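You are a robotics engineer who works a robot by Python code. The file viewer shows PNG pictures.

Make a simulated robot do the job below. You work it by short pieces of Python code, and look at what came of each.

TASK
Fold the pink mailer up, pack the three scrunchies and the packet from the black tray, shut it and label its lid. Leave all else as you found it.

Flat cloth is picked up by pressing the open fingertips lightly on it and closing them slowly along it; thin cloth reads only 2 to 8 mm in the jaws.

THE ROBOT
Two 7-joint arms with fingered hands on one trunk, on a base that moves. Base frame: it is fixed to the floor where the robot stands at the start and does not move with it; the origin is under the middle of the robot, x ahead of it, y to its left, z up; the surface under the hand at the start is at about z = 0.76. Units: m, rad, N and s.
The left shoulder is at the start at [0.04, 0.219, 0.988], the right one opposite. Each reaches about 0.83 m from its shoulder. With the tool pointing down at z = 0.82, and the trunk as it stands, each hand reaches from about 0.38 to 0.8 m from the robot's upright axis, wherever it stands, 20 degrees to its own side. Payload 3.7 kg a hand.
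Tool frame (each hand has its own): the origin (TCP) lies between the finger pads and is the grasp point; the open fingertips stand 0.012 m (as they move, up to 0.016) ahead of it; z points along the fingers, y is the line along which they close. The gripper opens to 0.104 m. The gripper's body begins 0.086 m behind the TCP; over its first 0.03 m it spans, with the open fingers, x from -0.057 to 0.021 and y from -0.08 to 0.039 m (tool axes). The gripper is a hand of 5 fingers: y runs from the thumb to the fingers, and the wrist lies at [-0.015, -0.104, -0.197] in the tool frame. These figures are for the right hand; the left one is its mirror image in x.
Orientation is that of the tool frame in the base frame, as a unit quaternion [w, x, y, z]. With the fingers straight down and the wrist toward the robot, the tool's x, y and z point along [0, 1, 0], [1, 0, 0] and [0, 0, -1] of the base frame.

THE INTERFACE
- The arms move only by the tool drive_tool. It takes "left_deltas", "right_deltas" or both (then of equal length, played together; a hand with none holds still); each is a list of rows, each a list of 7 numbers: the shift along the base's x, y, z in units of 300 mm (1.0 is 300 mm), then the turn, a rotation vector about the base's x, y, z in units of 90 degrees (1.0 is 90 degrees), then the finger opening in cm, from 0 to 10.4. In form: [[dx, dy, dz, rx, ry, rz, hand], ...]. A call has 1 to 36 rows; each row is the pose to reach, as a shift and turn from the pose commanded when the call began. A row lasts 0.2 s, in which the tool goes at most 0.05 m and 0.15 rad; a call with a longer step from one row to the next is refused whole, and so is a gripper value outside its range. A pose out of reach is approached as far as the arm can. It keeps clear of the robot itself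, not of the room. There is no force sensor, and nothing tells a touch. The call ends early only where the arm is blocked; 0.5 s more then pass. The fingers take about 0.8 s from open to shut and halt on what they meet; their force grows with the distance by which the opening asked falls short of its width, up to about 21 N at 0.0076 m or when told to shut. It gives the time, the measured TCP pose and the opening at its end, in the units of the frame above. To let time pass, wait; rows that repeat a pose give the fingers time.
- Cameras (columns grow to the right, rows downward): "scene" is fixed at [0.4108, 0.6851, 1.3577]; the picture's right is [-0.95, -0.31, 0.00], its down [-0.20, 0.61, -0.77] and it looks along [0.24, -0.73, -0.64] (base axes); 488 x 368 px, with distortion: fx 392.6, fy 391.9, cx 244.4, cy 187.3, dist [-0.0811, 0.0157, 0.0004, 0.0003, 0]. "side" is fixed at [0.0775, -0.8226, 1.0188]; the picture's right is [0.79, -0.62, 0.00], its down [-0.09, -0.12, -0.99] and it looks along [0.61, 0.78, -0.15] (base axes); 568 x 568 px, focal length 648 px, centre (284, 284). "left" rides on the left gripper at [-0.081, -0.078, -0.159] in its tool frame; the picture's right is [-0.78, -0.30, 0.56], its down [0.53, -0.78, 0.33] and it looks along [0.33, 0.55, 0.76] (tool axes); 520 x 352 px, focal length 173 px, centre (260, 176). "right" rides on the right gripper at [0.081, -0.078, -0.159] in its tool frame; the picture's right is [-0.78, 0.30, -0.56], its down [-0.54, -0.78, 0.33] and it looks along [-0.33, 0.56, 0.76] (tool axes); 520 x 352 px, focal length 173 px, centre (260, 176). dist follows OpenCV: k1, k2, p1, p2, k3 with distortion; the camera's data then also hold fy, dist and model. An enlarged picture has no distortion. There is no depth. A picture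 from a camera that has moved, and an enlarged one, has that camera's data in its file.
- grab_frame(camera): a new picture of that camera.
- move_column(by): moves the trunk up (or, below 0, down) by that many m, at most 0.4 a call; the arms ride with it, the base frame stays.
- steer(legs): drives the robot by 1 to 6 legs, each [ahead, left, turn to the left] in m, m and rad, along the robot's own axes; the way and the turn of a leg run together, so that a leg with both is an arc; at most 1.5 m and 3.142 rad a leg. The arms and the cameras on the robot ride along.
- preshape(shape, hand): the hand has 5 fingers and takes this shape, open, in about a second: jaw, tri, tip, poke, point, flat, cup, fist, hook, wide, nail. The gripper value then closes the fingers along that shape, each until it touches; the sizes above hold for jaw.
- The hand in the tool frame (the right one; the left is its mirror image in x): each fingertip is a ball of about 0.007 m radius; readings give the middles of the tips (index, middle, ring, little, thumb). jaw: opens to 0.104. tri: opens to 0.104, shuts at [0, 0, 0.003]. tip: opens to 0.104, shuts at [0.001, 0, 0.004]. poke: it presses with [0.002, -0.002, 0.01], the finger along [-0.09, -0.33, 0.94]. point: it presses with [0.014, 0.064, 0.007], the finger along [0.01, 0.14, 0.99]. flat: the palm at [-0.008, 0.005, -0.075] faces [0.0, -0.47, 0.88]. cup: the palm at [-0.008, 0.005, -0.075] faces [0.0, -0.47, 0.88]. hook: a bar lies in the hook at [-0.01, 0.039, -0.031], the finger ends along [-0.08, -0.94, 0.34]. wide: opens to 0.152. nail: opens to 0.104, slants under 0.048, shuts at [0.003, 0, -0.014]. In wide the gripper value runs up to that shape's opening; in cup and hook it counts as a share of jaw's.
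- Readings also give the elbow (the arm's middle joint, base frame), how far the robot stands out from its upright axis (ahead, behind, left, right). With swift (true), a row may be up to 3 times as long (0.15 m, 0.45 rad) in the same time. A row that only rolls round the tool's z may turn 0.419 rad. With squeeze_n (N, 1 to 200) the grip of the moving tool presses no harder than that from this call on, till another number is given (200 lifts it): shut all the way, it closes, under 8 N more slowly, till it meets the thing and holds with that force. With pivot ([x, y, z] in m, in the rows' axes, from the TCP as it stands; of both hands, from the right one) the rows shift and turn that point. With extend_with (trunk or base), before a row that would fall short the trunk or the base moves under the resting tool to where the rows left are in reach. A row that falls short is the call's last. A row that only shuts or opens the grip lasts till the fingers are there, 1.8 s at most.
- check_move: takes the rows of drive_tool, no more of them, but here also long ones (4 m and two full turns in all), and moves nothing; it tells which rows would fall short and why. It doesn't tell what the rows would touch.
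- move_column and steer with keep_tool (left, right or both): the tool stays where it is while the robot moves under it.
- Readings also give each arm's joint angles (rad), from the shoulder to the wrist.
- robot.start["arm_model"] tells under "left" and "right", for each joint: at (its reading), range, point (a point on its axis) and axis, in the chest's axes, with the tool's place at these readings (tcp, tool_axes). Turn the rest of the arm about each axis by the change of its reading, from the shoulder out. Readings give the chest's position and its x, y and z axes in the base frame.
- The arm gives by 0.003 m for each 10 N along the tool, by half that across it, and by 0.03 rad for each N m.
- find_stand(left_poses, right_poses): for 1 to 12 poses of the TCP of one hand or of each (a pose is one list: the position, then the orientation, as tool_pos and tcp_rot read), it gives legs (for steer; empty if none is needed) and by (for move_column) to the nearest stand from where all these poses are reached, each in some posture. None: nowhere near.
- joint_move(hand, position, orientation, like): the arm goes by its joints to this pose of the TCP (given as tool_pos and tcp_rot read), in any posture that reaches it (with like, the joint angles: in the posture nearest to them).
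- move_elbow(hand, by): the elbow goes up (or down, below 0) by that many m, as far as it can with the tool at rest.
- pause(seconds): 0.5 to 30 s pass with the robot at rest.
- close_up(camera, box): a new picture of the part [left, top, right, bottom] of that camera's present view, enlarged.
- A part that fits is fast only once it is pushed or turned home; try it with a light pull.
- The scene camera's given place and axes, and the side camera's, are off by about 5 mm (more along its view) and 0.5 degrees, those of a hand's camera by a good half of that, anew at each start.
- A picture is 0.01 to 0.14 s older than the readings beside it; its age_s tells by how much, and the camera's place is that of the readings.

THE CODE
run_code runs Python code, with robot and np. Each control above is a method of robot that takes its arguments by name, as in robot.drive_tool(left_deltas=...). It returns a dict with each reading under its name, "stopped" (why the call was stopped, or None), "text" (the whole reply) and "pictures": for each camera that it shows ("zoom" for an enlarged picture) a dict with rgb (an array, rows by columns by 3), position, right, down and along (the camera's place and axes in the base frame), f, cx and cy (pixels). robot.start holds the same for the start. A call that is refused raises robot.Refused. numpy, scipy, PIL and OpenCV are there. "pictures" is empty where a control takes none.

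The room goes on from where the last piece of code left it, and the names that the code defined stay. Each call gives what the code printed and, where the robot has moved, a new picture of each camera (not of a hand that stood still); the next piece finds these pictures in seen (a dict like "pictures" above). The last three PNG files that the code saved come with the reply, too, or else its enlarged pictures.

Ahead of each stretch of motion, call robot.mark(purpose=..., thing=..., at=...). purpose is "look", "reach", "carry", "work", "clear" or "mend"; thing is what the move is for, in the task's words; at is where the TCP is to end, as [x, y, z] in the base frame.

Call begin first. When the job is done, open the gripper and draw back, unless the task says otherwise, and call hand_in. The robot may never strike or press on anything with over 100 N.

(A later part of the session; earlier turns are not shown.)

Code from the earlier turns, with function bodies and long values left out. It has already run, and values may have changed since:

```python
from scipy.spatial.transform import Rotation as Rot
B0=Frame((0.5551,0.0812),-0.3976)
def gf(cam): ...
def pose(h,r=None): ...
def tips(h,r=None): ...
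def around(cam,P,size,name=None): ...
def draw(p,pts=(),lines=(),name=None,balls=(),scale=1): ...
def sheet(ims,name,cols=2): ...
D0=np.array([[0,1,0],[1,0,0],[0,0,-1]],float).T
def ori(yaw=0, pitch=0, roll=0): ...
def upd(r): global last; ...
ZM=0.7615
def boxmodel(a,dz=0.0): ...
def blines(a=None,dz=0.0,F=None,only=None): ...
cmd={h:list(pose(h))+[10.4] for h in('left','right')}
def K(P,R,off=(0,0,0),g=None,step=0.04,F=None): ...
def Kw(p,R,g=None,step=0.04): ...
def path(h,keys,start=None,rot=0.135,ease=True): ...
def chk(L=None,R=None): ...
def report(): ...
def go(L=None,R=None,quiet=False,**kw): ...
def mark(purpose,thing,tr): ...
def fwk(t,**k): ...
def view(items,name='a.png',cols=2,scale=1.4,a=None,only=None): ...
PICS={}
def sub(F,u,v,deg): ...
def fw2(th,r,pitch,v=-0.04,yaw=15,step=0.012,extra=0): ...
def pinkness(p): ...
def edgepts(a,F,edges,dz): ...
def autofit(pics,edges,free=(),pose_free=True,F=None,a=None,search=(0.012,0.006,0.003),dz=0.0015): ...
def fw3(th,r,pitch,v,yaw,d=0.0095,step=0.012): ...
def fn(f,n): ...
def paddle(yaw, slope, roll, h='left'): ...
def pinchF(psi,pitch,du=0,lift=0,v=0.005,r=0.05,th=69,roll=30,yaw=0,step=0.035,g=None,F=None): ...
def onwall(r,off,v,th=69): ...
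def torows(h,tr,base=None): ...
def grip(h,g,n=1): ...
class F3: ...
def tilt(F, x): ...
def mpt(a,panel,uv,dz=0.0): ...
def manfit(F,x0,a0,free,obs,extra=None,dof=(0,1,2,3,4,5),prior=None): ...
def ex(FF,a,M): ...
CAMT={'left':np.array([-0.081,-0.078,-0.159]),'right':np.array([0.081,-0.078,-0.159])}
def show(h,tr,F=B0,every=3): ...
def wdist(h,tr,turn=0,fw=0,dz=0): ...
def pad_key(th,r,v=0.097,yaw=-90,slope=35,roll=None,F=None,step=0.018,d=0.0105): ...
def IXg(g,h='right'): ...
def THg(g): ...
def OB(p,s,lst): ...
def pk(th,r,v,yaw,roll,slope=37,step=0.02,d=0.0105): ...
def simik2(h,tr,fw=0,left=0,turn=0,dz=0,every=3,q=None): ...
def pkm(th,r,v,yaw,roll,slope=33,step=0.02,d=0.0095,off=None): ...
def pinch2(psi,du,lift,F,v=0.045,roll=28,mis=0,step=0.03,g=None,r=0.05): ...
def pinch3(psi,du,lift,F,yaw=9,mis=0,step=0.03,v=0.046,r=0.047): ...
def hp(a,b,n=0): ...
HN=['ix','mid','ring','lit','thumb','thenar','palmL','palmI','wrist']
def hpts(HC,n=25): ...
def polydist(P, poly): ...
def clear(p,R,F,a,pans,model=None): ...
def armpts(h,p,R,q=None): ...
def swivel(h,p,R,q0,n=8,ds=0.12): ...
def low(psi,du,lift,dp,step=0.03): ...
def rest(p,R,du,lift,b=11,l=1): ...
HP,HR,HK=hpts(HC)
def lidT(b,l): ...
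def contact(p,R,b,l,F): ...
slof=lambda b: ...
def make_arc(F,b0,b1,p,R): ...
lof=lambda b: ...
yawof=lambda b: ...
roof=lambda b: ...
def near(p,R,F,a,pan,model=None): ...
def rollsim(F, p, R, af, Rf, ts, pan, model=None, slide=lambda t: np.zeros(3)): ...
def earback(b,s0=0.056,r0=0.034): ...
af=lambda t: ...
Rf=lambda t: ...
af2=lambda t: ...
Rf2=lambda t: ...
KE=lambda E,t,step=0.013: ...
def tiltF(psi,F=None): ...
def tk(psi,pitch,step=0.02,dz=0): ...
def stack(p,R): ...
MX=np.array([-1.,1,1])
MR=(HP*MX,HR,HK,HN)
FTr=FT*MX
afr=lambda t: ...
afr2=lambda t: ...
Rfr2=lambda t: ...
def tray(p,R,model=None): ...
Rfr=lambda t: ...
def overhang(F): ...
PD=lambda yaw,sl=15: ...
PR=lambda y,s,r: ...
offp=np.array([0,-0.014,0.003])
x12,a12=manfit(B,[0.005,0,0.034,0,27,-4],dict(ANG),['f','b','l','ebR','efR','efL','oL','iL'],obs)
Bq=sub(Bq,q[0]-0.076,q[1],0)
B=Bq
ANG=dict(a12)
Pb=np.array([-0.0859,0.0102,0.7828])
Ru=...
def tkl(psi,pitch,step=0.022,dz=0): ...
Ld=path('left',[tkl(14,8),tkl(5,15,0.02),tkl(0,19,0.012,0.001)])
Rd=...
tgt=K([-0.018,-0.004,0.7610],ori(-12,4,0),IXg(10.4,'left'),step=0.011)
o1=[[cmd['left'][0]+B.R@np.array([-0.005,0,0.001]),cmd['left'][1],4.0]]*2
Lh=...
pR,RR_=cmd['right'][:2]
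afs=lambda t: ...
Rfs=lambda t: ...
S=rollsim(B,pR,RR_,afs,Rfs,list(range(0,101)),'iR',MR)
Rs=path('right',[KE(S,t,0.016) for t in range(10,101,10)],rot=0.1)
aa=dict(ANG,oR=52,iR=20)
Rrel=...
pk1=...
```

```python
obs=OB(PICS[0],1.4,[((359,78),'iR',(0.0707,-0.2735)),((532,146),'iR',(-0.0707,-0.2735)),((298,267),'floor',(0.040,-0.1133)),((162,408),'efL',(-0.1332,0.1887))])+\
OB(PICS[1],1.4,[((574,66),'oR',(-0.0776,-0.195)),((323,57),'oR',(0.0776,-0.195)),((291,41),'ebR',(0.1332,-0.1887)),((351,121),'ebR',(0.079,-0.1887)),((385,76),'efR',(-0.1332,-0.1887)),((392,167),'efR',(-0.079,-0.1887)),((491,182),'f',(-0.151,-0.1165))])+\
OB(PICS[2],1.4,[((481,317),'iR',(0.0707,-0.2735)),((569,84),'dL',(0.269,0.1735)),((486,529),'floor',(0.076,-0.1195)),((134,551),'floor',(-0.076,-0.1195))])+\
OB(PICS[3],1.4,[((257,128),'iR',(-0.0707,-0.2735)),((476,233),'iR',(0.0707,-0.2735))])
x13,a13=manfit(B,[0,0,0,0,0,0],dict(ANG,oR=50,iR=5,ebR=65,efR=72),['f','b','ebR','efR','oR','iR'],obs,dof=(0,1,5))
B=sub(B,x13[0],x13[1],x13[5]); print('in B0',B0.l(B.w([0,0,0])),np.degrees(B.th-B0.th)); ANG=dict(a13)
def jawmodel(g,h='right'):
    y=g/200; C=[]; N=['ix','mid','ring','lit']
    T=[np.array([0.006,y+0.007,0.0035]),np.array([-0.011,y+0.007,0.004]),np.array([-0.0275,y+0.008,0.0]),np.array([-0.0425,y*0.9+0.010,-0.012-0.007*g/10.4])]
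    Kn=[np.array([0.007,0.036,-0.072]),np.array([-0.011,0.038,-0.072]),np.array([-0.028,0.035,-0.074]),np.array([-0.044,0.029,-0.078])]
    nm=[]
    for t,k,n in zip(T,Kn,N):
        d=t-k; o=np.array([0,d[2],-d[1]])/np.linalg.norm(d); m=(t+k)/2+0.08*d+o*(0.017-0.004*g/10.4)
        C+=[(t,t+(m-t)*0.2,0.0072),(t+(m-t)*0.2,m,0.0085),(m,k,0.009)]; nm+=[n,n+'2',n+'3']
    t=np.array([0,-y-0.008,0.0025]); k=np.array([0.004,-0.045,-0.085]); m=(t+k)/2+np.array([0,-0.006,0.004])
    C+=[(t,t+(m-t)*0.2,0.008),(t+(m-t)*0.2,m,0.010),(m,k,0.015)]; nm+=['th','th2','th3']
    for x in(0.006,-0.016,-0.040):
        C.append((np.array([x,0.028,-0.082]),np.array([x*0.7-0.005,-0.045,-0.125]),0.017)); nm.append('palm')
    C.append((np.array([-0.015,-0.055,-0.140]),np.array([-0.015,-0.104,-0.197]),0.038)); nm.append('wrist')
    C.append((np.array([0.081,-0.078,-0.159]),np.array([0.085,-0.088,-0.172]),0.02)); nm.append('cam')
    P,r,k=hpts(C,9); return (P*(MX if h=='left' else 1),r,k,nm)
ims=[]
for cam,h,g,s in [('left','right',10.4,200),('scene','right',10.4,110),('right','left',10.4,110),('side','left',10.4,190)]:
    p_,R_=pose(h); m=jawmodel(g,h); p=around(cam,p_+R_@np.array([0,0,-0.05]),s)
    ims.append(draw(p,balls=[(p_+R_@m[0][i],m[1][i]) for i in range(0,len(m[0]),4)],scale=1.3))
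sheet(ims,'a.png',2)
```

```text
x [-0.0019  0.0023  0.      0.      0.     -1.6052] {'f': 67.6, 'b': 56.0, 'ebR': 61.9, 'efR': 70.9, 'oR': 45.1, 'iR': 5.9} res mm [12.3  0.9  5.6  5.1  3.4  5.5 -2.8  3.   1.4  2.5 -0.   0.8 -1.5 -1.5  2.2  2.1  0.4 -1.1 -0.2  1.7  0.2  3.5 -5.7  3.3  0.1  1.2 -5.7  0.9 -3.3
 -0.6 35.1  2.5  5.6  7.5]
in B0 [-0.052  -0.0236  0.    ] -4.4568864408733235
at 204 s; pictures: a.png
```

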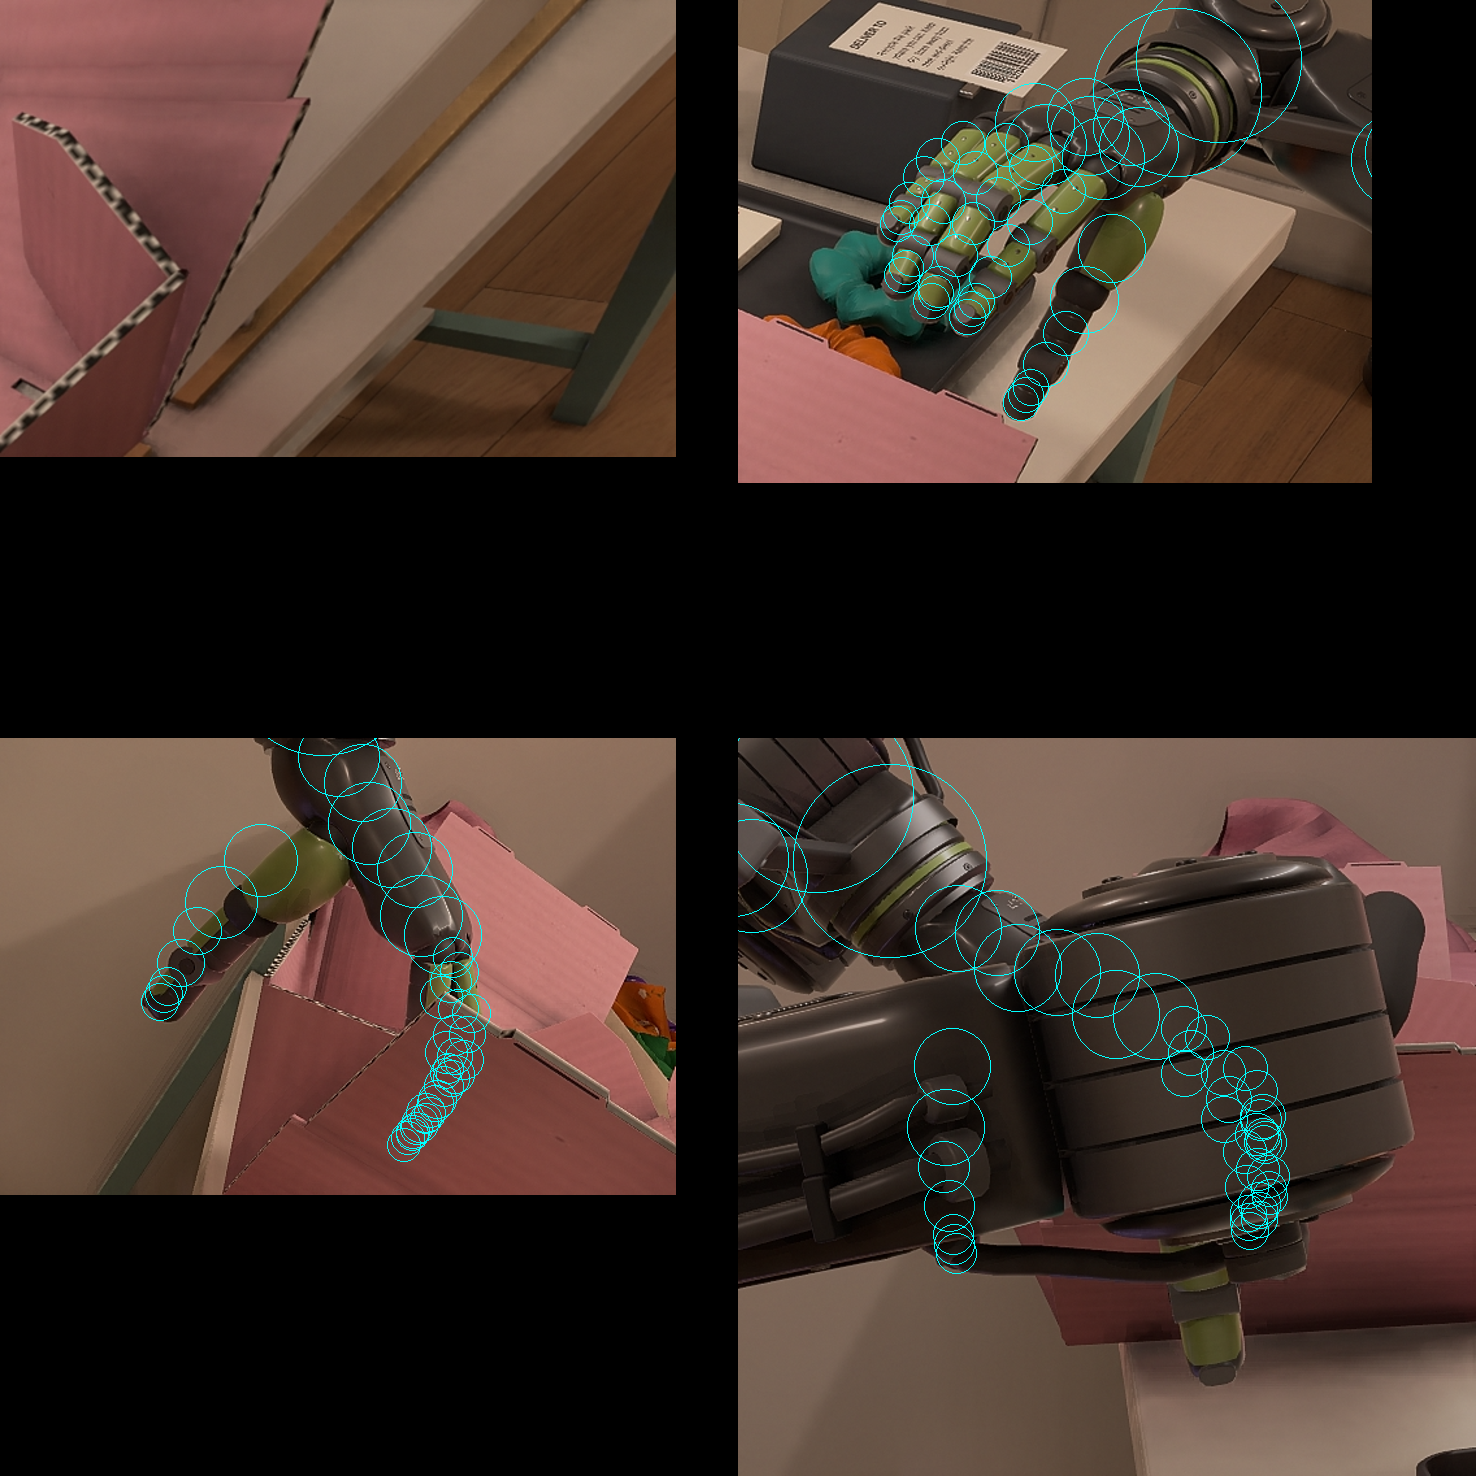

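```python
import inspect, time
B=Bq
print(ANG)
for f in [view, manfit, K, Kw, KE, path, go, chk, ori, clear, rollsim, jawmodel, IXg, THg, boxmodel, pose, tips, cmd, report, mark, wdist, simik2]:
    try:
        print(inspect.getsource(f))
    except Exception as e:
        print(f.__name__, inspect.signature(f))
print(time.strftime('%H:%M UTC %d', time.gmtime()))
```

```text
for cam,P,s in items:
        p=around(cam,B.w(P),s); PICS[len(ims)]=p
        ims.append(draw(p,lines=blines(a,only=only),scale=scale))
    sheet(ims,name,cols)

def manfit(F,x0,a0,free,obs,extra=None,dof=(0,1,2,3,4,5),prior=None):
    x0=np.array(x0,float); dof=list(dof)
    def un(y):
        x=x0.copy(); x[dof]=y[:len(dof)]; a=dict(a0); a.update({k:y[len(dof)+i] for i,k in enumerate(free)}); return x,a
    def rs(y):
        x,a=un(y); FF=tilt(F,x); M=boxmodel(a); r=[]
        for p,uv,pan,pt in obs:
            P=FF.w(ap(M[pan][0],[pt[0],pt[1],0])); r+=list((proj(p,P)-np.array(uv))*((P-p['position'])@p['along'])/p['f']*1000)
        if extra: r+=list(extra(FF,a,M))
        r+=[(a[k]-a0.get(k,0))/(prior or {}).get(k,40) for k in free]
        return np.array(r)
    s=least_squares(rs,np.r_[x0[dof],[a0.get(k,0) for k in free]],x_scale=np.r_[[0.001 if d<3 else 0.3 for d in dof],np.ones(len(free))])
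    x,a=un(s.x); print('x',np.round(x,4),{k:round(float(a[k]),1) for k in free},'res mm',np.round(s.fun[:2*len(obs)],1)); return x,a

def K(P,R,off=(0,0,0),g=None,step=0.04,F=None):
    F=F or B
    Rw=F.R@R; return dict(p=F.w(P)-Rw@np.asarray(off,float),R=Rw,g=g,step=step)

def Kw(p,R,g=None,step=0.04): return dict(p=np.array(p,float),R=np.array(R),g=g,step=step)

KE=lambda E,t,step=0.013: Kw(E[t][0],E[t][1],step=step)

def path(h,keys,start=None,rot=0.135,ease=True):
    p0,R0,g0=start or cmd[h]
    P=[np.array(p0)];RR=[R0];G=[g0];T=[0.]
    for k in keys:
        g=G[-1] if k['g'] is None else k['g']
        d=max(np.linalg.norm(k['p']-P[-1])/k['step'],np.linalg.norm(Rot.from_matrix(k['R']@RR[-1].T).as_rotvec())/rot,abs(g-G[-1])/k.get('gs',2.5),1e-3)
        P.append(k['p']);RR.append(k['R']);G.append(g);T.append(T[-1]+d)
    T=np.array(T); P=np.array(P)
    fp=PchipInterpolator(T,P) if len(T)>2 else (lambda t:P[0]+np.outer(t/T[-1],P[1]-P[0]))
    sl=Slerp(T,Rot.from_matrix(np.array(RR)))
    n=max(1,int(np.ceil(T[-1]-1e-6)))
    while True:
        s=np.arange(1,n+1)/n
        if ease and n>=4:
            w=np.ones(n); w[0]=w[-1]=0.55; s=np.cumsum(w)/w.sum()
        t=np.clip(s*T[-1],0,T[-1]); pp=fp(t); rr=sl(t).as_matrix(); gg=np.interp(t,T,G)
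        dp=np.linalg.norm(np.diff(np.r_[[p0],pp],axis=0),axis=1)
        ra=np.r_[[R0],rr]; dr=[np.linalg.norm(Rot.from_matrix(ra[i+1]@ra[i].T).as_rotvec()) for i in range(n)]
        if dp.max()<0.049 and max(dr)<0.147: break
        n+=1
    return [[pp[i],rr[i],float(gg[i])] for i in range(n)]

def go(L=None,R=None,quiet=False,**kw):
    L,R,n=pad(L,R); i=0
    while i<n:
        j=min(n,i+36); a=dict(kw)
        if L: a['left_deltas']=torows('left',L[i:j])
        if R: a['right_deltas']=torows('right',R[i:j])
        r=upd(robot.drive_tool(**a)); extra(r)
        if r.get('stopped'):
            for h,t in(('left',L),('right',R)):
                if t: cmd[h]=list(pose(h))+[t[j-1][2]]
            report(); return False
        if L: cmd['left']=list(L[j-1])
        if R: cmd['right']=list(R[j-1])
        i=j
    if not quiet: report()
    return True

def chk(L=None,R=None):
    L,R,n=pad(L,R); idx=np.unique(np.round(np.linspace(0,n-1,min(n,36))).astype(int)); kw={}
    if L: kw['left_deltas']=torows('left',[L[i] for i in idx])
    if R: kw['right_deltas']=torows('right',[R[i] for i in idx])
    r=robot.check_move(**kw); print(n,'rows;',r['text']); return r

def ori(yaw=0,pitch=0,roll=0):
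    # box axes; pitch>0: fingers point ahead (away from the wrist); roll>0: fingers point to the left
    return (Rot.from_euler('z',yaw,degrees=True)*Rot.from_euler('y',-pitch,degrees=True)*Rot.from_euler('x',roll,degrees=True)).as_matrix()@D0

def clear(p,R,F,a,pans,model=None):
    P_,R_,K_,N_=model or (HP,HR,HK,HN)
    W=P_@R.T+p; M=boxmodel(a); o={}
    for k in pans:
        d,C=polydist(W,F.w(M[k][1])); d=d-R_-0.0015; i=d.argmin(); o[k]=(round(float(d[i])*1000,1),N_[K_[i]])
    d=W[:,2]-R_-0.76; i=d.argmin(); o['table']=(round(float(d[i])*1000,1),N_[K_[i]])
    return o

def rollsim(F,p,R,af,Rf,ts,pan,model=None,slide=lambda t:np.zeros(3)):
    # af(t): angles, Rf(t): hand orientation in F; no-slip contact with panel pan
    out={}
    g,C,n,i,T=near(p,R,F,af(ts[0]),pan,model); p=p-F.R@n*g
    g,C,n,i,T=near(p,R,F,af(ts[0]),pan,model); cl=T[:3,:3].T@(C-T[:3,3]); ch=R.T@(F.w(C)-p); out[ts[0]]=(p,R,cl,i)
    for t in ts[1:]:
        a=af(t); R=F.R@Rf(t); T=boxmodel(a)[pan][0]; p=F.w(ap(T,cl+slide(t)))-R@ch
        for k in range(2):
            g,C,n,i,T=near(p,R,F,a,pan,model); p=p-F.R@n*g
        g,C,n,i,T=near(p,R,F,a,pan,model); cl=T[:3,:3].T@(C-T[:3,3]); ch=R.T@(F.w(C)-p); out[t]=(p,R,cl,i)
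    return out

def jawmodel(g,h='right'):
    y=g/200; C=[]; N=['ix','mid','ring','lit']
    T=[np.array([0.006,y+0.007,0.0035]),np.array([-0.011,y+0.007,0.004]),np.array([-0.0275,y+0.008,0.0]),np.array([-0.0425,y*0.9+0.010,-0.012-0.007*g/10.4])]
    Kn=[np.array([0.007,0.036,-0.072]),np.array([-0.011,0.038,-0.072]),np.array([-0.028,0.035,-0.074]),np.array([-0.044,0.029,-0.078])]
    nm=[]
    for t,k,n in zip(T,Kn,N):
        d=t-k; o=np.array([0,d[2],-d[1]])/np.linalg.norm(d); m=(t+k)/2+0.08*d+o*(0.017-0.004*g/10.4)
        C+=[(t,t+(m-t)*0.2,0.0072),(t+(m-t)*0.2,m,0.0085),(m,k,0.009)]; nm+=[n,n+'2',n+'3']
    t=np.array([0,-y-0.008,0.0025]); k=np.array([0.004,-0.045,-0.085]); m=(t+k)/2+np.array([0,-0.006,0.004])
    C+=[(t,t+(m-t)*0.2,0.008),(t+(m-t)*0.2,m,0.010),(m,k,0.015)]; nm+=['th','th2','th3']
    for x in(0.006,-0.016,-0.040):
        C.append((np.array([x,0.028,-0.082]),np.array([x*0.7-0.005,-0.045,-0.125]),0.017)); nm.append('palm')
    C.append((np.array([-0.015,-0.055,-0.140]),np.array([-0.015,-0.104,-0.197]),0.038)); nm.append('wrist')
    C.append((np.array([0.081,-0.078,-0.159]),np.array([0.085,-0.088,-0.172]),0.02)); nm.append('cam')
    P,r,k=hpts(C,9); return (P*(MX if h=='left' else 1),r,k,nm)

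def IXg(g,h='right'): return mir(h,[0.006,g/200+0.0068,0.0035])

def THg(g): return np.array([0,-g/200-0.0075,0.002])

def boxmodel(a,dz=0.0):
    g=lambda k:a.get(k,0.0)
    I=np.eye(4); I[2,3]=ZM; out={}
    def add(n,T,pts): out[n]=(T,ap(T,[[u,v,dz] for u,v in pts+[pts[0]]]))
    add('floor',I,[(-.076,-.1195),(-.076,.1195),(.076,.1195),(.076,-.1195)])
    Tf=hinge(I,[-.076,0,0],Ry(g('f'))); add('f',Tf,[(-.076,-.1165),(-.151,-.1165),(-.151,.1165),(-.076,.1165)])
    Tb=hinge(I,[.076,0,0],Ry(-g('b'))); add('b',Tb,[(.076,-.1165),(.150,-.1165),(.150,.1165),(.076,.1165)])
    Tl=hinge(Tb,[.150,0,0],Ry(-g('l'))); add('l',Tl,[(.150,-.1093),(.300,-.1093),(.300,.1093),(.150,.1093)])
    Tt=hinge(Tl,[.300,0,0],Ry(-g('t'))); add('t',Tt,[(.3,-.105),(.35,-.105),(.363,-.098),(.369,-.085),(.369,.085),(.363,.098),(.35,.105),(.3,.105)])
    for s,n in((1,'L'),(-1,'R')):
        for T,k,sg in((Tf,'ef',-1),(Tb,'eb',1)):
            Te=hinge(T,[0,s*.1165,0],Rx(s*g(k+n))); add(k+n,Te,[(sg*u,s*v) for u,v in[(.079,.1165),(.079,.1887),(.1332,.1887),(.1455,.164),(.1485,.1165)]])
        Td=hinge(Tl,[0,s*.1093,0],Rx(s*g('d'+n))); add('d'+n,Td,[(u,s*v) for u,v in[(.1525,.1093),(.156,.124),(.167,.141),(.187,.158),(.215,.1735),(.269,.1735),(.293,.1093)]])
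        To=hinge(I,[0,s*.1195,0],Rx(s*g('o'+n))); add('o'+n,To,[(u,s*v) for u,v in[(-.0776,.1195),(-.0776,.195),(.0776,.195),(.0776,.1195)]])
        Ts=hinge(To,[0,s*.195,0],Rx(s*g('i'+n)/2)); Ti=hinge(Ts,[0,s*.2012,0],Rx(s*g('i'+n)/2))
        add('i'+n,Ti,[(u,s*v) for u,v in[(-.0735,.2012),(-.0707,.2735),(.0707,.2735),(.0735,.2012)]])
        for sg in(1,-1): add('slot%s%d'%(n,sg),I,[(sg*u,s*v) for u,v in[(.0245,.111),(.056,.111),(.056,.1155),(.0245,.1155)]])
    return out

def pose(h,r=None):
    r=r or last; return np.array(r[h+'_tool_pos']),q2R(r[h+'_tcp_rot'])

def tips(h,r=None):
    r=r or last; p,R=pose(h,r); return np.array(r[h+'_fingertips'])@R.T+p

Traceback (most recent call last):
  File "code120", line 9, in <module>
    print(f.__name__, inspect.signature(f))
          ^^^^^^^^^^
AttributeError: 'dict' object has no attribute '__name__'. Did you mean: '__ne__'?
at 204 s; pictures: none, as the robot has not moved
```

```python
B=Bq
print(ANG)
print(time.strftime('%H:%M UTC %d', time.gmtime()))
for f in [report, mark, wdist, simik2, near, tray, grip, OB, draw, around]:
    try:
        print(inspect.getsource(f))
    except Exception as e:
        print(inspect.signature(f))
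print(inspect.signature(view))
print([(o[1],o[2],o[3]) for o in obs])
view([('scene',(0,0,0.79),0.45),('side',(0,0,0.79),0.45),('left',(0,-0.1,0.79),0.35),('right',(0,-0.1,0.79),0.35)])
```

```text
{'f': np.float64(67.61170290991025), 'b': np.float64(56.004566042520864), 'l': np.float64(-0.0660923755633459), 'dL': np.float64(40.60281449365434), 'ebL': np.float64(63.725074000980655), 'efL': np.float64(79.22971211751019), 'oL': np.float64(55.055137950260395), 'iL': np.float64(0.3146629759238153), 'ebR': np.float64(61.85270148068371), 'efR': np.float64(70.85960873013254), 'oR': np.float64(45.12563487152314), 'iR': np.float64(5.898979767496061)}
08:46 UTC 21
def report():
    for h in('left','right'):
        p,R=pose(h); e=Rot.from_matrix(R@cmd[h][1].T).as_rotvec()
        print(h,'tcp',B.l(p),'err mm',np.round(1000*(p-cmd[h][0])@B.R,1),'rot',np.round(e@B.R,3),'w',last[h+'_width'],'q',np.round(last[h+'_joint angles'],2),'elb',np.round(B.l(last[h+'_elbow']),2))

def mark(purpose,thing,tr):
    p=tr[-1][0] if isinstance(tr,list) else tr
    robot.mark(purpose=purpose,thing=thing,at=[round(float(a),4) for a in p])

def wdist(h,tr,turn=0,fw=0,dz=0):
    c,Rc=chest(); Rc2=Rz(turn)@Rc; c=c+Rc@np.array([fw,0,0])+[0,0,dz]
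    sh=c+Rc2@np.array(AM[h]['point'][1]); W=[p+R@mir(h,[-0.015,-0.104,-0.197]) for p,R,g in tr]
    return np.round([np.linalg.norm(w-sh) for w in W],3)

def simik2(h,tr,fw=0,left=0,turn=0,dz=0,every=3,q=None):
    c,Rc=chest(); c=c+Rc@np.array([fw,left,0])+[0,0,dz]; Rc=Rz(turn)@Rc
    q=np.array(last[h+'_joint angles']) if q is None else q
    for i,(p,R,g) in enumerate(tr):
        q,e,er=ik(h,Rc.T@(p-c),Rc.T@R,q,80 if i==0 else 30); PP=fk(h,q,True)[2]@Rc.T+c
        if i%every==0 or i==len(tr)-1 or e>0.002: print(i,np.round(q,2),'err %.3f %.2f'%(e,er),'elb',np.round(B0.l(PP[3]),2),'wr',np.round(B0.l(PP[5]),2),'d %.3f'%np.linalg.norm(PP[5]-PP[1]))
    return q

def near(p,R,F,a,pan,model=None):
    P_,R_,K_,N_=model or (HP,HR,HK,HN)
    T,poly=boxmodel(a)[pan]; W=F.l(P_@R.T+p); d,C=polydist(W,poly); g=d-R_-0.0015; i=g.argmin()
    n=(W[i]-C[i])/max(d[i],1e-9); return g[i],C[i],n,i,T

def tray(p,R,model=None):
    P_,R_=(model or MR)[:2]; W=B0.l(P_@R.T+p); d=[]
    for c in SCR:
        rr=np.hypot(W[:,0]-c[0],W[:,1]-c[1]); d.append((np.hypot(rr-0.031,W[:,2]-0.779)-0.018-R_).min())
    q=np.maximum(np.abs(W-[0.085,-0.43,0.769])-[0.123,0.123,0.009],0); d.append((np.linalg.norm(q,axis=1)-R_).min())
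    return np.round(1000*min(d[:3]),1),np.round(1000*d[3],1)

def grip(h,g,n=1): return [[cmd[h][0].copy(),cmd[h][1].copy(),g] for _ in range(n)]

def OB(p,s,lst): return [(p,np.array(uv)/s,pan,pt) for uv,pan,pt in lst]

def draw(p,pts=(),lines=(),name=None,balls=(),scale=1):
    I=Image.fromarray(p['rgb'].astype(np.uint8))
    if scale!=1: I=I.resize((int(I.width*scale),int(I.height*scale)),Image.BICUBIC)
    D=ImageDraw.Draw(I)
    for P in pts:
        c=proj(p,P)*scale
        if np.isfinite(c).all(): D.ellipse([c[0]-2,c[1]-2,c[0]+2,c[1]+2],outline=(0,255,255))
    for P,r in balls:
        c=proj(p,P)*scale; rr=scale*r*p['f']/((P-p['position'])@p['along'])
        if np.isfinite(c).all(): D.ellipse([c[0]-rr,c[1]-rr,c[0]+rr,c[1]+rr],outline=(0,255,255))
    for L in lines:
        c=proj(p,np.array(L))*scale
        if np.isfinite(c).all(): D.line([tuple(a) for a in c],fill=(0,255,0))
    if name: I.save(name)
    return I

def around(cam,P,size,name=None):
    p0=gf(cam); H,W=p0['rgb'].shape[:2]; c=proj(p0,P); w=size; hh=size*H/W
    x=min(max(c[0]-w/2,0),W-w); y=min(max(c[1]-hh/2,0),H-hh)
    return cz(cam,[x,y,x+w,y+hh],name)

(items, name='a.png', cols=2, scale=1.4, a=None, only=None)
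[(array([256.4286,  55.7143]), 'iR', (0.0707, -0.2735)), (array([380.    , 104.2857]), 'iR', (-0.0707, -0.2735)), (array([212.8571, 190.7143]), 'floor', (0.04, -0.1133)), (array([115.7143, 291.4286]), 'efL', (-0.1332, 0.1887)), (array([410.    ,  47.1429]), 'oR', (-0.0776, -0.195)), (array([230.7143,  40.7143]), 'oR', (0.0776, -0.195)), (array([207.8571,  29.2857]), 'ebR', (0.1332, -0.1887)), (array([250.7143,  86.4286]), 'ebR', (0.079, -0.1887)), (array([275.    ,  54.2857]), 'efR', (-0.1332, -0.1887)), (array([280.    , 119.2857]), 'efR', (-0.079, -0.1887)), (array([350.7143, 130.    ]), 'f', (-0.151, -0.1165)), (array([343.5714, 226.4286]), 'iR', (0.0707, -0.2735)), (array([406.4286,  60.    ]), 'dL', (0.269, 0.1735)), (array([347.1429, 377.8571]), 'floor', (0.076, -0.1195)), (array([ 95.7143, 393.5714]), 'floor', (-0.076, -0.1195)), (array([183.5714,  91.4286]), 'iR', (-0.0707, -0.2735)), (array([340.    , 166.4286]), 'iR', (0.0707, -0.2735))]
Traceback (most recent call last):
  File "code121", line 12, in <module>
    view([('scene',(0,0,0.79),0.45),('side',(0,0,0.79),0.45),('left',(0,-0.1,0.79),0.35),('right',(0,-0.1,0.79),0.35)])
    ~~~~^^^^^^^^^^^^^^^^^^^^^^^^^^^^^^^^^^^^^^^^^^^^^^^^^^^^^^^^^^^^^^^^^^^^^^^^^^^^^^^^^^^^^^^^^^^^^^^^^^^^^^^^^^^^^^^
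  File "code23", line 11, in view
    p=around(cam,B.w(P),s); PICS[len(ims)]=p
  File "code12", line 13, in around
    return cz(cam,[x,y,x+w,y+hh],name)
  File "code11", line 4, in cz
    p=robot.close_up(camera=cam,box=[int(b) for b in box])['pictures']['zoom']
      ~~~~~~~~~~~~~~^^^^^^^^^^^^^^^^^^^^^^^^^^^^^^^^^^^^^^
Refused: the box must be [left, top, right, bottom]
at 207 s; pictures: 612_zoom.png, 614_zoom.png
```

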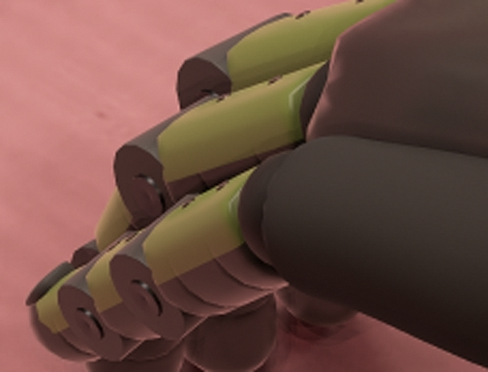

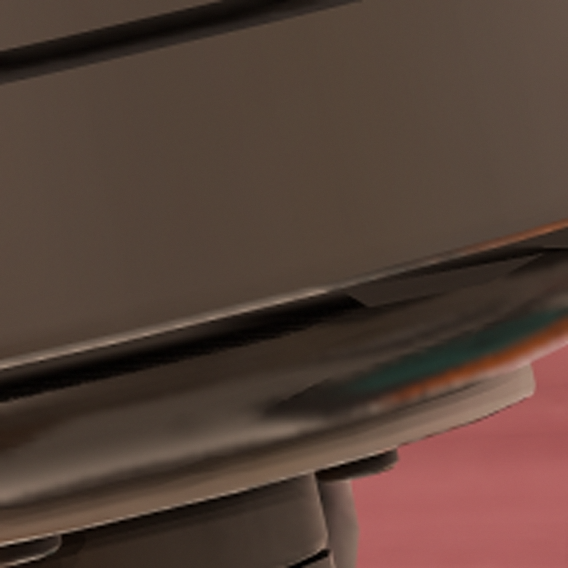

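```python
view([('scene',(0,0,0.79),230),('side',(0,0,0.79),330),('left',(0,-0.1,0.79),330),('right',(0,-0.1,0.79),330)],a=ANG)
sheet([draw(gf(c),scale=1.3) for c in('scene','side','left','right')],'b.png',2)
report()
```

```text
left tcp [-0.0742  0.0135  0.7677] err mm [ 0.1 -0.6  7.3] rot [-0.005 -0.028 -0.004] w 0.0957 q [ 0.68  0.46 -1.25  2.22  0.14 -1.58  1.11] elb [-0.24  0.33  0.88]
right tcp [-0.0172 -0.289   0.8627] err mm [ 0.8 -1.   0.7] rot [0.003 0.008 0.002] w 0.0971 q [ 0.32  0.76  0.04  1.37  2.14 -1.68 -1.38] elb [-0.3  -0.46  0.89]
at 213 s; pictures: a.png, b.png
```

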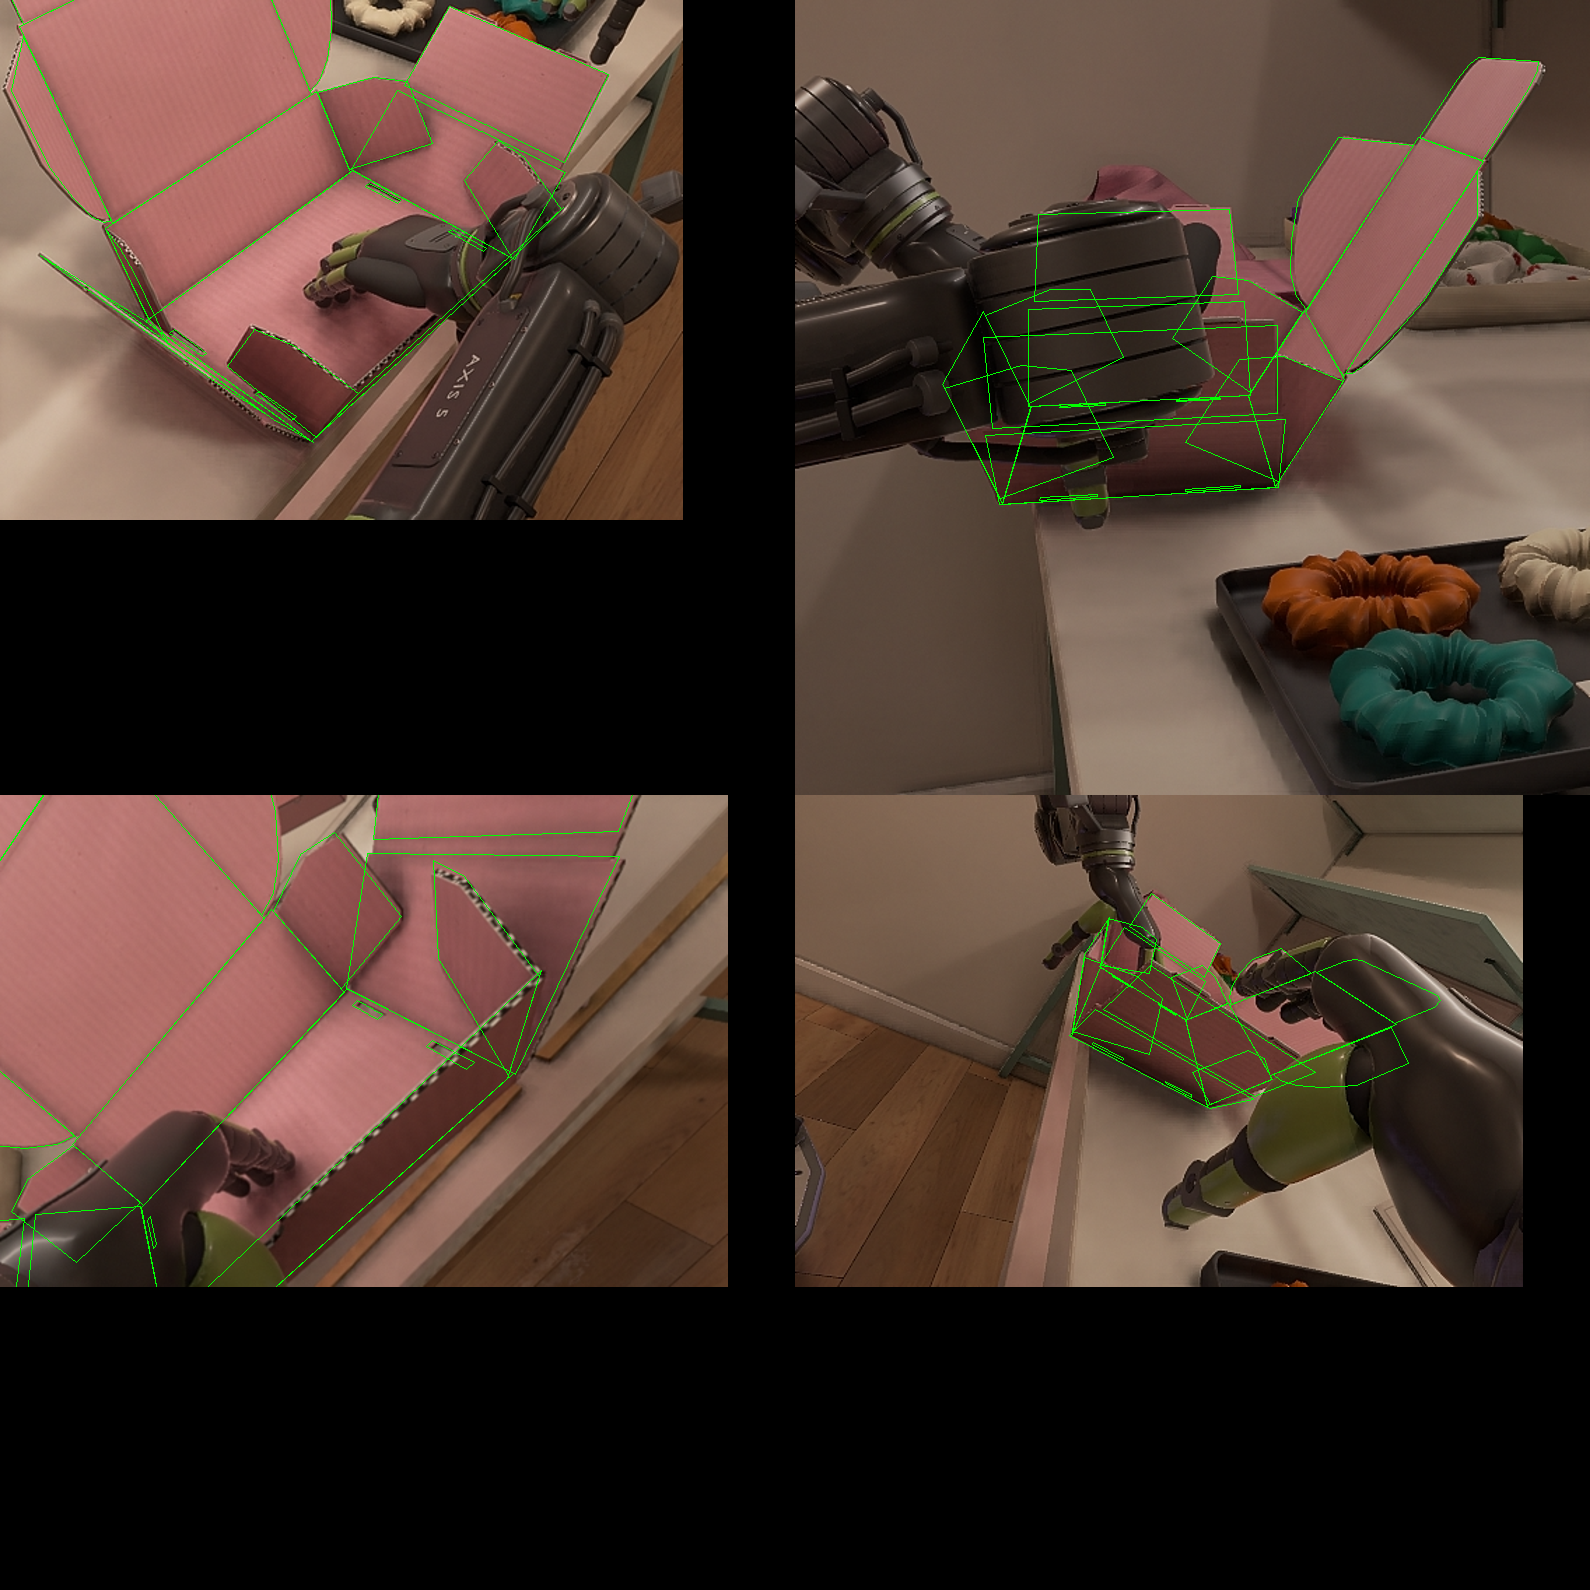

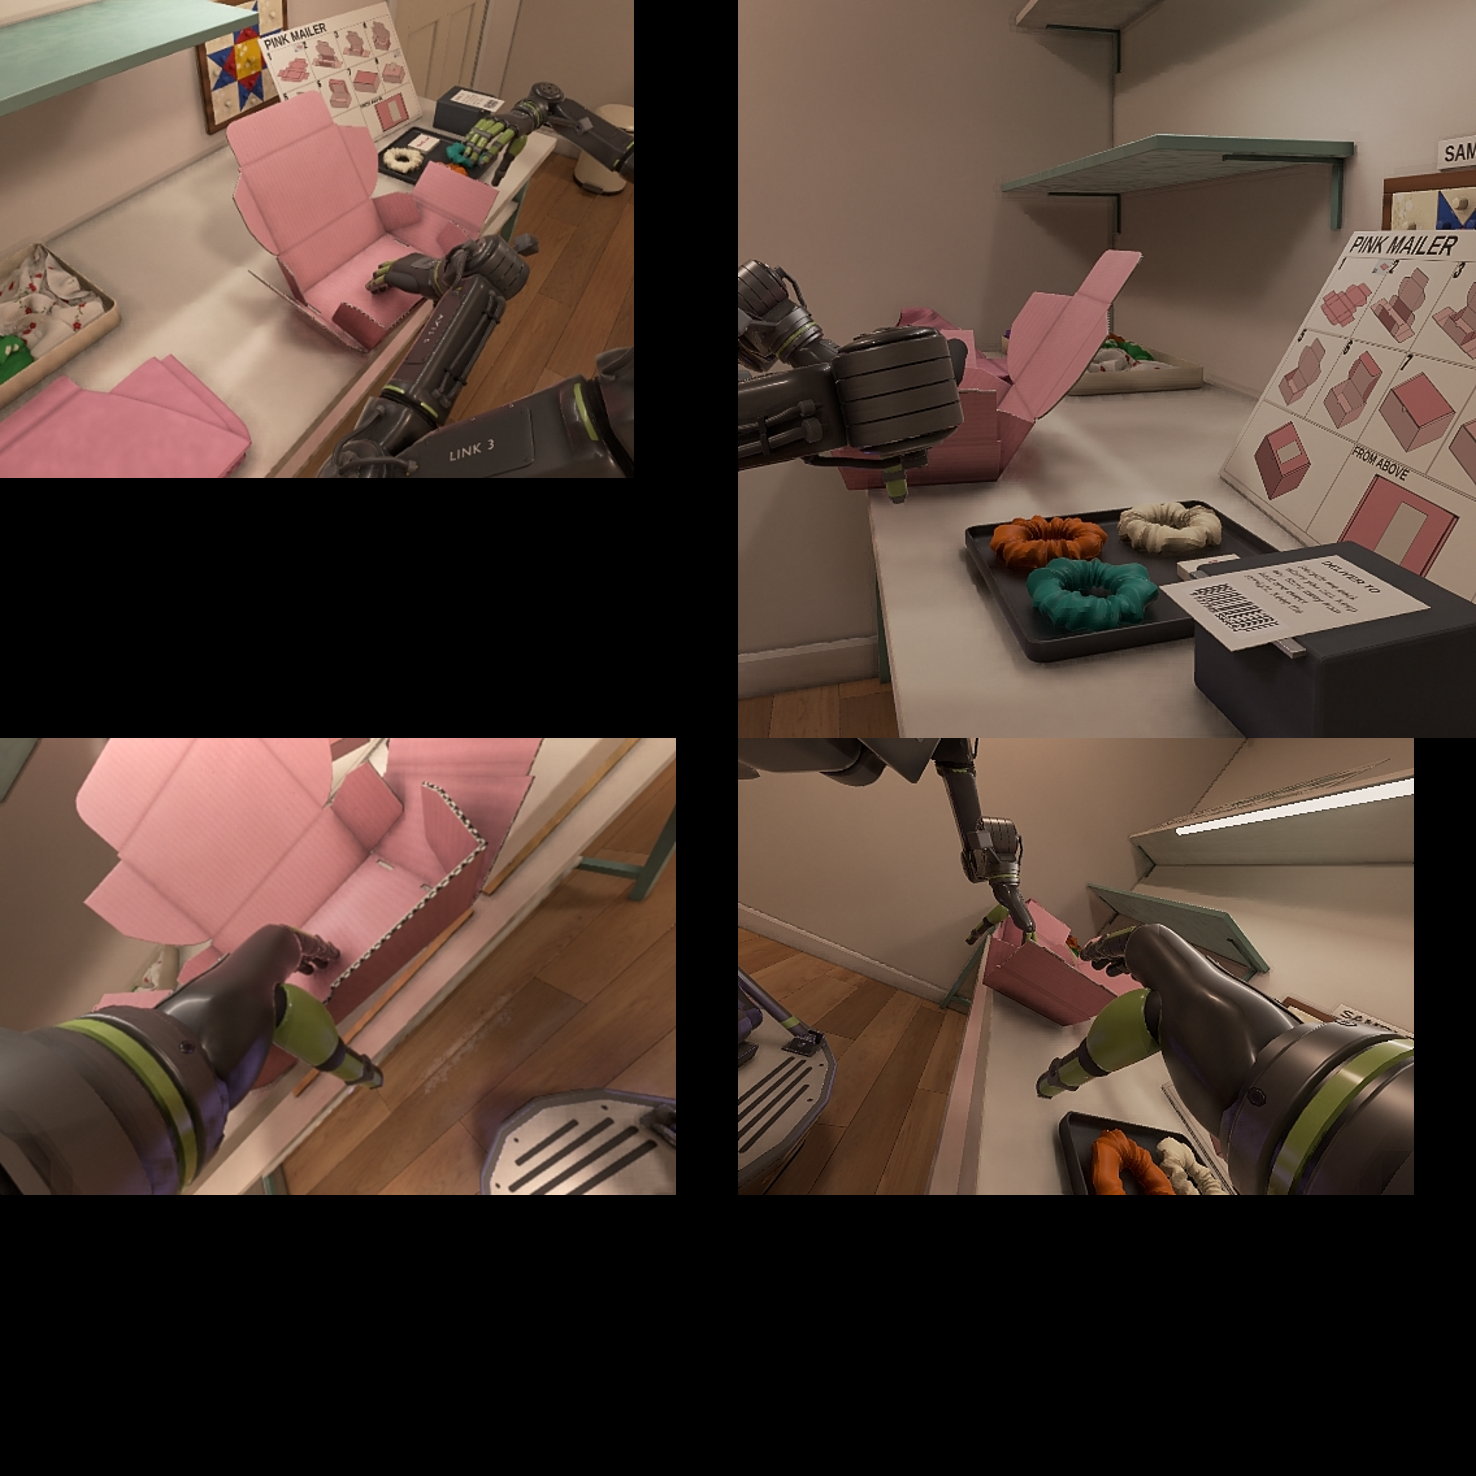

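```python
ANG.update(oR=46.5,iR=4.5,ebL=70)
def wallpt(o,i,rho,off,sg=-1):
    r=np.radians; s=0.0755*np.cos(r(o))+0.0062*np.cos(r(o+i/2))+rho*np.cos(r(o+i))+off*np.sin(r(o+i))
    h=0.0755*np.sin(r(o))+0.0062*np.sin(r(o+i/2))+rho*np.sin(r(o+i))-off*np.cos(r(o+i))
    return sg*(0.1195+s),ZM+h
def rollkey(h,o,i,rho,pitch=None,g=None,ht=None,ut=-0.018,gap=0.001,F=None,a=None,pen=0.0,dyaw=0):
    F=F or B; sg=-1 if h=='right' else 1; S='R' if h=='right' else 'L'
    v,z=wallpt(o,i,rho,0.0087-pen,sg)
    if ht is not None:
        r=np.radians(o); vt=sg*(0.1195+ht*np.cos(r)+(0.0095+gap)*np.sin(r)); zt=ZM+ht*np.sin(r)-(0.0095+gap)*np.cos(r)
        dv=abs(v-vt); dz=z-zt; D=np.hypot(dv,dz); g=(D-0.0143)*100; pitch=np.degrees(np.arctan2(dz,dv)+np.arcsin(0.0015/D))
    R=ori(-sg*90+dyaw,pitch,0); k=K((ut-0.006,v,z),R,IXg(g,h),g=g,F=F)
    aa=dict(a or ANG); aa['o'+S]=o; aa['i'+S]=i; m=jawmodel(g,h)
    for _ in range(3):
        gg,C,n,j,T=near(k['p'],k['R'],F,aa,'i'+S,m); k['p']=k['p']-F.R@n*(gg+pen) if abs(gg)>-1 and pen<0.004 else k['p']
    k['info']=(o,i,round(pitch,1),round(g,2),m[3][m[2][j]],clear(k['p'],k['R'],F,aa,['o'+S,'i'+S,'b','l','d'+S,'f'],m),tray(k['p'],k['R'],m)); return k
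KA=[rollkey('right',46.5,4.5,0.058,44,9.6),rollkey('right',60,9,0.058,46,9.6),rollkey('right',72,13,0.058,48,9.6),rollkey('right',82,17,0.057,50,9.6),
    rollkey('right',89,23,0.056,50,9.4),rollkey('right',90,36,0.055,50,9.2),rollkey('right',90,50,0.054,48,8.8),rollkey('right',90,65,0.053,ht=0.052,gap=0.006),rollkey('right',90,78,0.052,ht=0.050,gap=0.002),rollkey('right',90,88,0.051,ht=0.048),
    rollkey('right',90,105,0.050,ht=0.043),rollkey('right',90,125,0.050,ht=0.037),rollkey('right',90,145,0.050,ht=0.032),rollkey('right',90,162,0.050,ht=0.029),rollkey('right',90,180,0.049,ht=0.028,gap=0)]
for k in KA: print(np.round(B.l(k['p']),4),k['info'])
tr=[[k['p'],k['R'],k['g']] for k in KA]
print(wdist('right',tr)); simik2('right',tr,every=1)
print(B.l(tips('left')), cmd['left'][2], B.l(cmd['left'][0]), np.round(Rot.from_matrix(B.R.T@cmd['left'][1]@D0.T).as_euler('ZYX',degrees=True),1))
```

```text
[-0.018  -0.2627  0.8233] (46.5, 4.5, 44, 9.6, 'mid2', {'oR': (56.0, 'mid'), 'iR': (-0.0, 'mid2'), 'b': (145.1, 'ring'), 'l': (152.5, 'ring'), 'dR': (131.3, 'lit'), 'f': (125.9, 'ix'), 'table': (14.6, 'th')}, (np.float64(62.2), np.float64(37.1)))
[-0.018  -0.2298  0.8464] (60, 9, 46, 9.6, 'mid', {'oR': (55.8, 'mid'), 'iR': (-0.0, 'mid'), 'b': (136.9, 'ring'), 'l': (140.8, 'ring'), 'dR': (122.3, 'lit'), 'f': (111.8, 'ix'), 'table': (36.4, 'th')}, (np.float64(79.9), np.float64(45.2)))
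[-0.018  -0.1975  0.858 ] (72, 13, 48, 9.6, 'mid', {'oR': (55.9, 'mid'), 'iR': (-0.0, 'mid'), 'b': (130.7, 'ring'), 'l': (133.1, 'ring'), 'dR': (119.3, 'lit'), 'f': (103.3, 'ix'), 'table': (46.7, 'th')}, (np.float64(93.8), np.float64(63.7)))
[-0.018  -0.1681  0.8605] (82, 17, 50, 9.6, 'mid', {'oR': (55.1, 'mid'), 'iR': (-0.0, 'mid'), 'b': (124.6, 'lit'), 'l': (124.5, 'lit'), 'dR': (118.8, 'lit'), 'f': (98.6, 'ix'), 'table': (48.0, 'th')}, (np.float64(91.1), np.float64(76.4)))
[-0.018  -0.1445  0.8595] (89, 23, 50, 9.4, 'mid', {'oR': (48.0, 'th'), 'iR': (-0.0, 'mid'), 'b': (115.2, 'th'), 'l': (118.8, 'lit'), 'dR': (117.8, 'lit'), 'f': (86.9, 'th'), 'table': (47.8, 'th')}, (np.float64(89.9), np.float64(90.3)))
[-0.018  -0.1293  0.8546] (90, 36, 50, 9.2, 'mid', {'oR': (33.1, 'th'), 'iR': (0.0, 'mid'), 'b': (106.4, 'th'), 'l': (114.6, 'lit'), 'dR': (114.6, 'lit'), 'f': (76.4, 'th'), 'table': (43.6, 'th')}, (np.float64(85.6), np.float64(89.8)))
[-0.018  -0.118   0.8489] (90, 50, 48, 8.8, 'mid', {'oR': (21.9, 'th'), 'iR': (-0.0, 'mid'), 'b': (101.1, 'th'), 'l': (110.2, 'lit'), 'dR': (110.7, 'lit'), 'f': (69.9, 'th'), 'table': (40.6, 'th')}, (np.float64(87.9), np.float64(89.6)))
[-0.018  -0.1052  0.8456] (90, 65, np.float64(44.0), np.float64(7.22), 'mid', {'oR': (6.2, 'th'), 'iR': (0.0, 'mid'), 'b': (99.4, 'th'), 'l': (104.3, 'lit'), 'dR': (106.6, 'lit'), 'f': (66.1, 'th'), 'table': (45.2, 'th')}, (np.float64(99.8), np.float64(98.1)))
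[-0.018  -0.1003  0.839 ] (90, 78, np.float64(38.7), np.float64(6.71), 'mid', {'oR': (2.2, 'th'), 'iR': (-0.0, 'mid'), 'b': (97.8, 'th'), 'l': (98.8, 'lit'), 'dR': (103.1, 'lit'), 'f': (64.5, 'th'), 'table': (43.1, 'th')}, (np.float64(113.4), np.float64(107.8)))
[-0.018  -0.0985  0.8335] (90, 88, np.float64(34.1), np.float64(6.37), 'mid', {'oR': (1.2, 'th'), 'iR': (0.0, 'mid'), 'b': (93.9, 'lit'), 'l': (94.9, 'lit'), 'dR': (100.6, 'lit'), 'f': (63.6, 'th'), 'table': (41.1, 'th')}, (np.float64(124.7), np.float64(115.7)))
[-0.018  -0.0979  0.8232] (90, 105, np.float64(26.9), np.float64(5.89), 'mid', {'oR': (1.2, 'th'), 'iR': (0.0, 'mid'), 'b': (85.7, 'lit'), 'l': (89.2, 'lit'), 'dR': (96.6, 'lit'), 'f': (61.7, 'th'), 'table': (36.1, 'th')}, (np.float64(139.6), np.float64(125.5)))
[-0.018  -0.0995  0.8112] (90, 125, np.float64(19.1), np.float64(5.07), 'mid', {'oR': (1.3, 'th'), 'iR': (0.0, 'mid'), 'b': (75.9, 'lit'), 'l': (84.8, 'lit2'), 'dR': (92.5, 'lit2'), 'f': (59.4, 'th'), 'table': (30.0, 'th')}, (np.float64(152.7), np.float64(129.3)))
[-0.018  -0.1041  0.801 ] (90, 145, np.float64(11.8), np.float64(3.88), 'mid', {'oR': (1.4, 'th'), 'iR': (-0.0, 'mid'), 'b': (67.2, 'lit'), 'l': (82.8, 'lit2'), 'dR': (89.2, 'lit2'), 'f': (55.2, 'ix'), 'table': (24.9, 'th')}, (np.float64(162.4), np.float64(129.4)))
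[-0.018  -0.1099  0.7945] (90, 162, np.float64(5.8), np.float64(2.61), 'mid', {'oR': (1.6, 'th'), 'iR': (0.0, 'mid'), 'b': (61.4, 'lit'), 'l': (82.6, 'lit2'), 'dR': (87.3, 'lit2'), 'f': (51.4, 'ix'), 'table': (21.9, 'th')}, (np.float64(169.2), np.float64(129.5)))
[-0.018  -0.1167  0.7915] (90, 180, np.float64(-0.0), np.float64(1.01), 'ix', {'oR': (0.7, 'th'), 'iR': (0.0, 'mid'), 'b': (57.9, 'lit'), 'l': (81.9, 'lit3'), 'dR': (86.0, 'lit2'), 'f': (49.5, 'ix'), 'table': (20.3, 'mid')}, (np.float64(173.7), np.float64(130.6)))
[0.504 0.485 0.471 0.464 0.457 0.456 0.452 0.444 0.437 0.432 0.425 0.42  0.417 0.415 0.413]
0 [ 0.32  0.69 -0.03  1.33  2.09 -1.67 -1.47] err 0.000 0.00 elb [-0.37 -0.45  0.87] wr [-0.08 -0.5   0.89] d 0.504
1 [ 0.31  0.66 -0.03  1.44  2.1  -1.6  -1.38] err 0.000 0.00 elb [-0.36 -0.44  0.87] wr [-0.08 -0.47  0.91] d 0.485
2 [ 0.31  0.62 -0.05  1.51  2.09 -1.53 -1.33] err 0.000 0.00 elb [-0.36 -0.43  0.86] wr [-0.07 -0.44  0.91] d 0.471
3 [ 0.31  0.57 -0.08  1.55  2.08 -1.48 -1.31] err 0.000 0.00 elb [-0.36 -0.42  0.85] wr [-0.07 -0.41  0.91] d 0.464
4 [ 0.31  0.54 -0.11  1.58  2.04 -1.44 -1.29] err 0.000 0.00 elb [-0.36 -0.41  0.84] wr [-0.07 -0.39  0.91] d 0.458
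5 [ 0.31  0.51 -0.13  1.59  2.02 -1.41 -1.29] err 0.000 0.00 elb [-0.36 -0.4   0.84] wr [-0.07 -0.37  0.9 ] d 0.456
6 [ 0.32  0.5  -0.16  1.61  1.97 -1.39 -1.27] err 0.000 0.00 elb [-0.35 -0.4   0.84] wr [-0.07 -0.36  0.9 ] d 0.452
7 [ 0.34  0.51 -0.21  1.65  1.9  -1.35 -1.22] err 0.000 0.00 elb [-0.35 -0.4   0.84] wr [-0.07 -0.34  0.91] d 0.444
8 [ 0.38  0.53 -0.26  1.68  1.83 -1.34 -1.16] err 0.000 0.00 elb [-0.34 -0.4   0.85] wr [-0.07 -0.33  0.93] d 0.437
9 [ 0.4   0.55 -0.31  1.71  1.77 -1.33 -1.1 ] err 0.000 0.00 elb [-0.34 -0.41  0.85] wr [-0.07 -0.32  0.94] d 0.432
10 [ 0.45  0.57 -0.38  1.74  1.67 -1.33 -1.02] err 0.000 0.00 elb [-0.33 -0.41  0.86] wr [-0.07 -0.31  0.95] d 0.425
11 [ 0.51  0.59 -0.46  1.76  1.56 -1.35 -0.94] err 0.000 0.00 elb [-0.31 -0.42  0.87] wr [-0.07 -0.29  0.96] d 0.420
12 [ 0.56  0.6  -0.54  1.77  1.47 -1.38 -0.86] err 0.000 0.00 elb [-0.3  -0.42  0.88] wr [-0.07 -0.27  0.97] d 0.417
13 [ 0.61  0.61 -0.6   1.78  1.41 -1.41 -0.8 ] err 0.000 0.00 elb [-0.29 -0.42  0.89] wr [-0.06 -0.26  0.98] d 0.414
14 [ 0.66  0.61 -0.66  1.79  1.35 -1.46 -0.74] err 0.000 0.00 elb [-0.28 -0.42  0.9 ] wr [-0.06 -0.25  0.99] d 0.412
[[-0.0183 -0.0052  0.771 ]
 [-0.0137  0.0119  0.7685]
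 [-0.0097  0.0285  0.774 ]
 [-0.0119  0.0442  0.7925]
 [-0.1317  0.0261  0.7606]] 10.4 [-0.0744  0.0141  0.7604] [-12.  -4.  -0.]
at 213 s; pictures: none, as the robot has not moved
```

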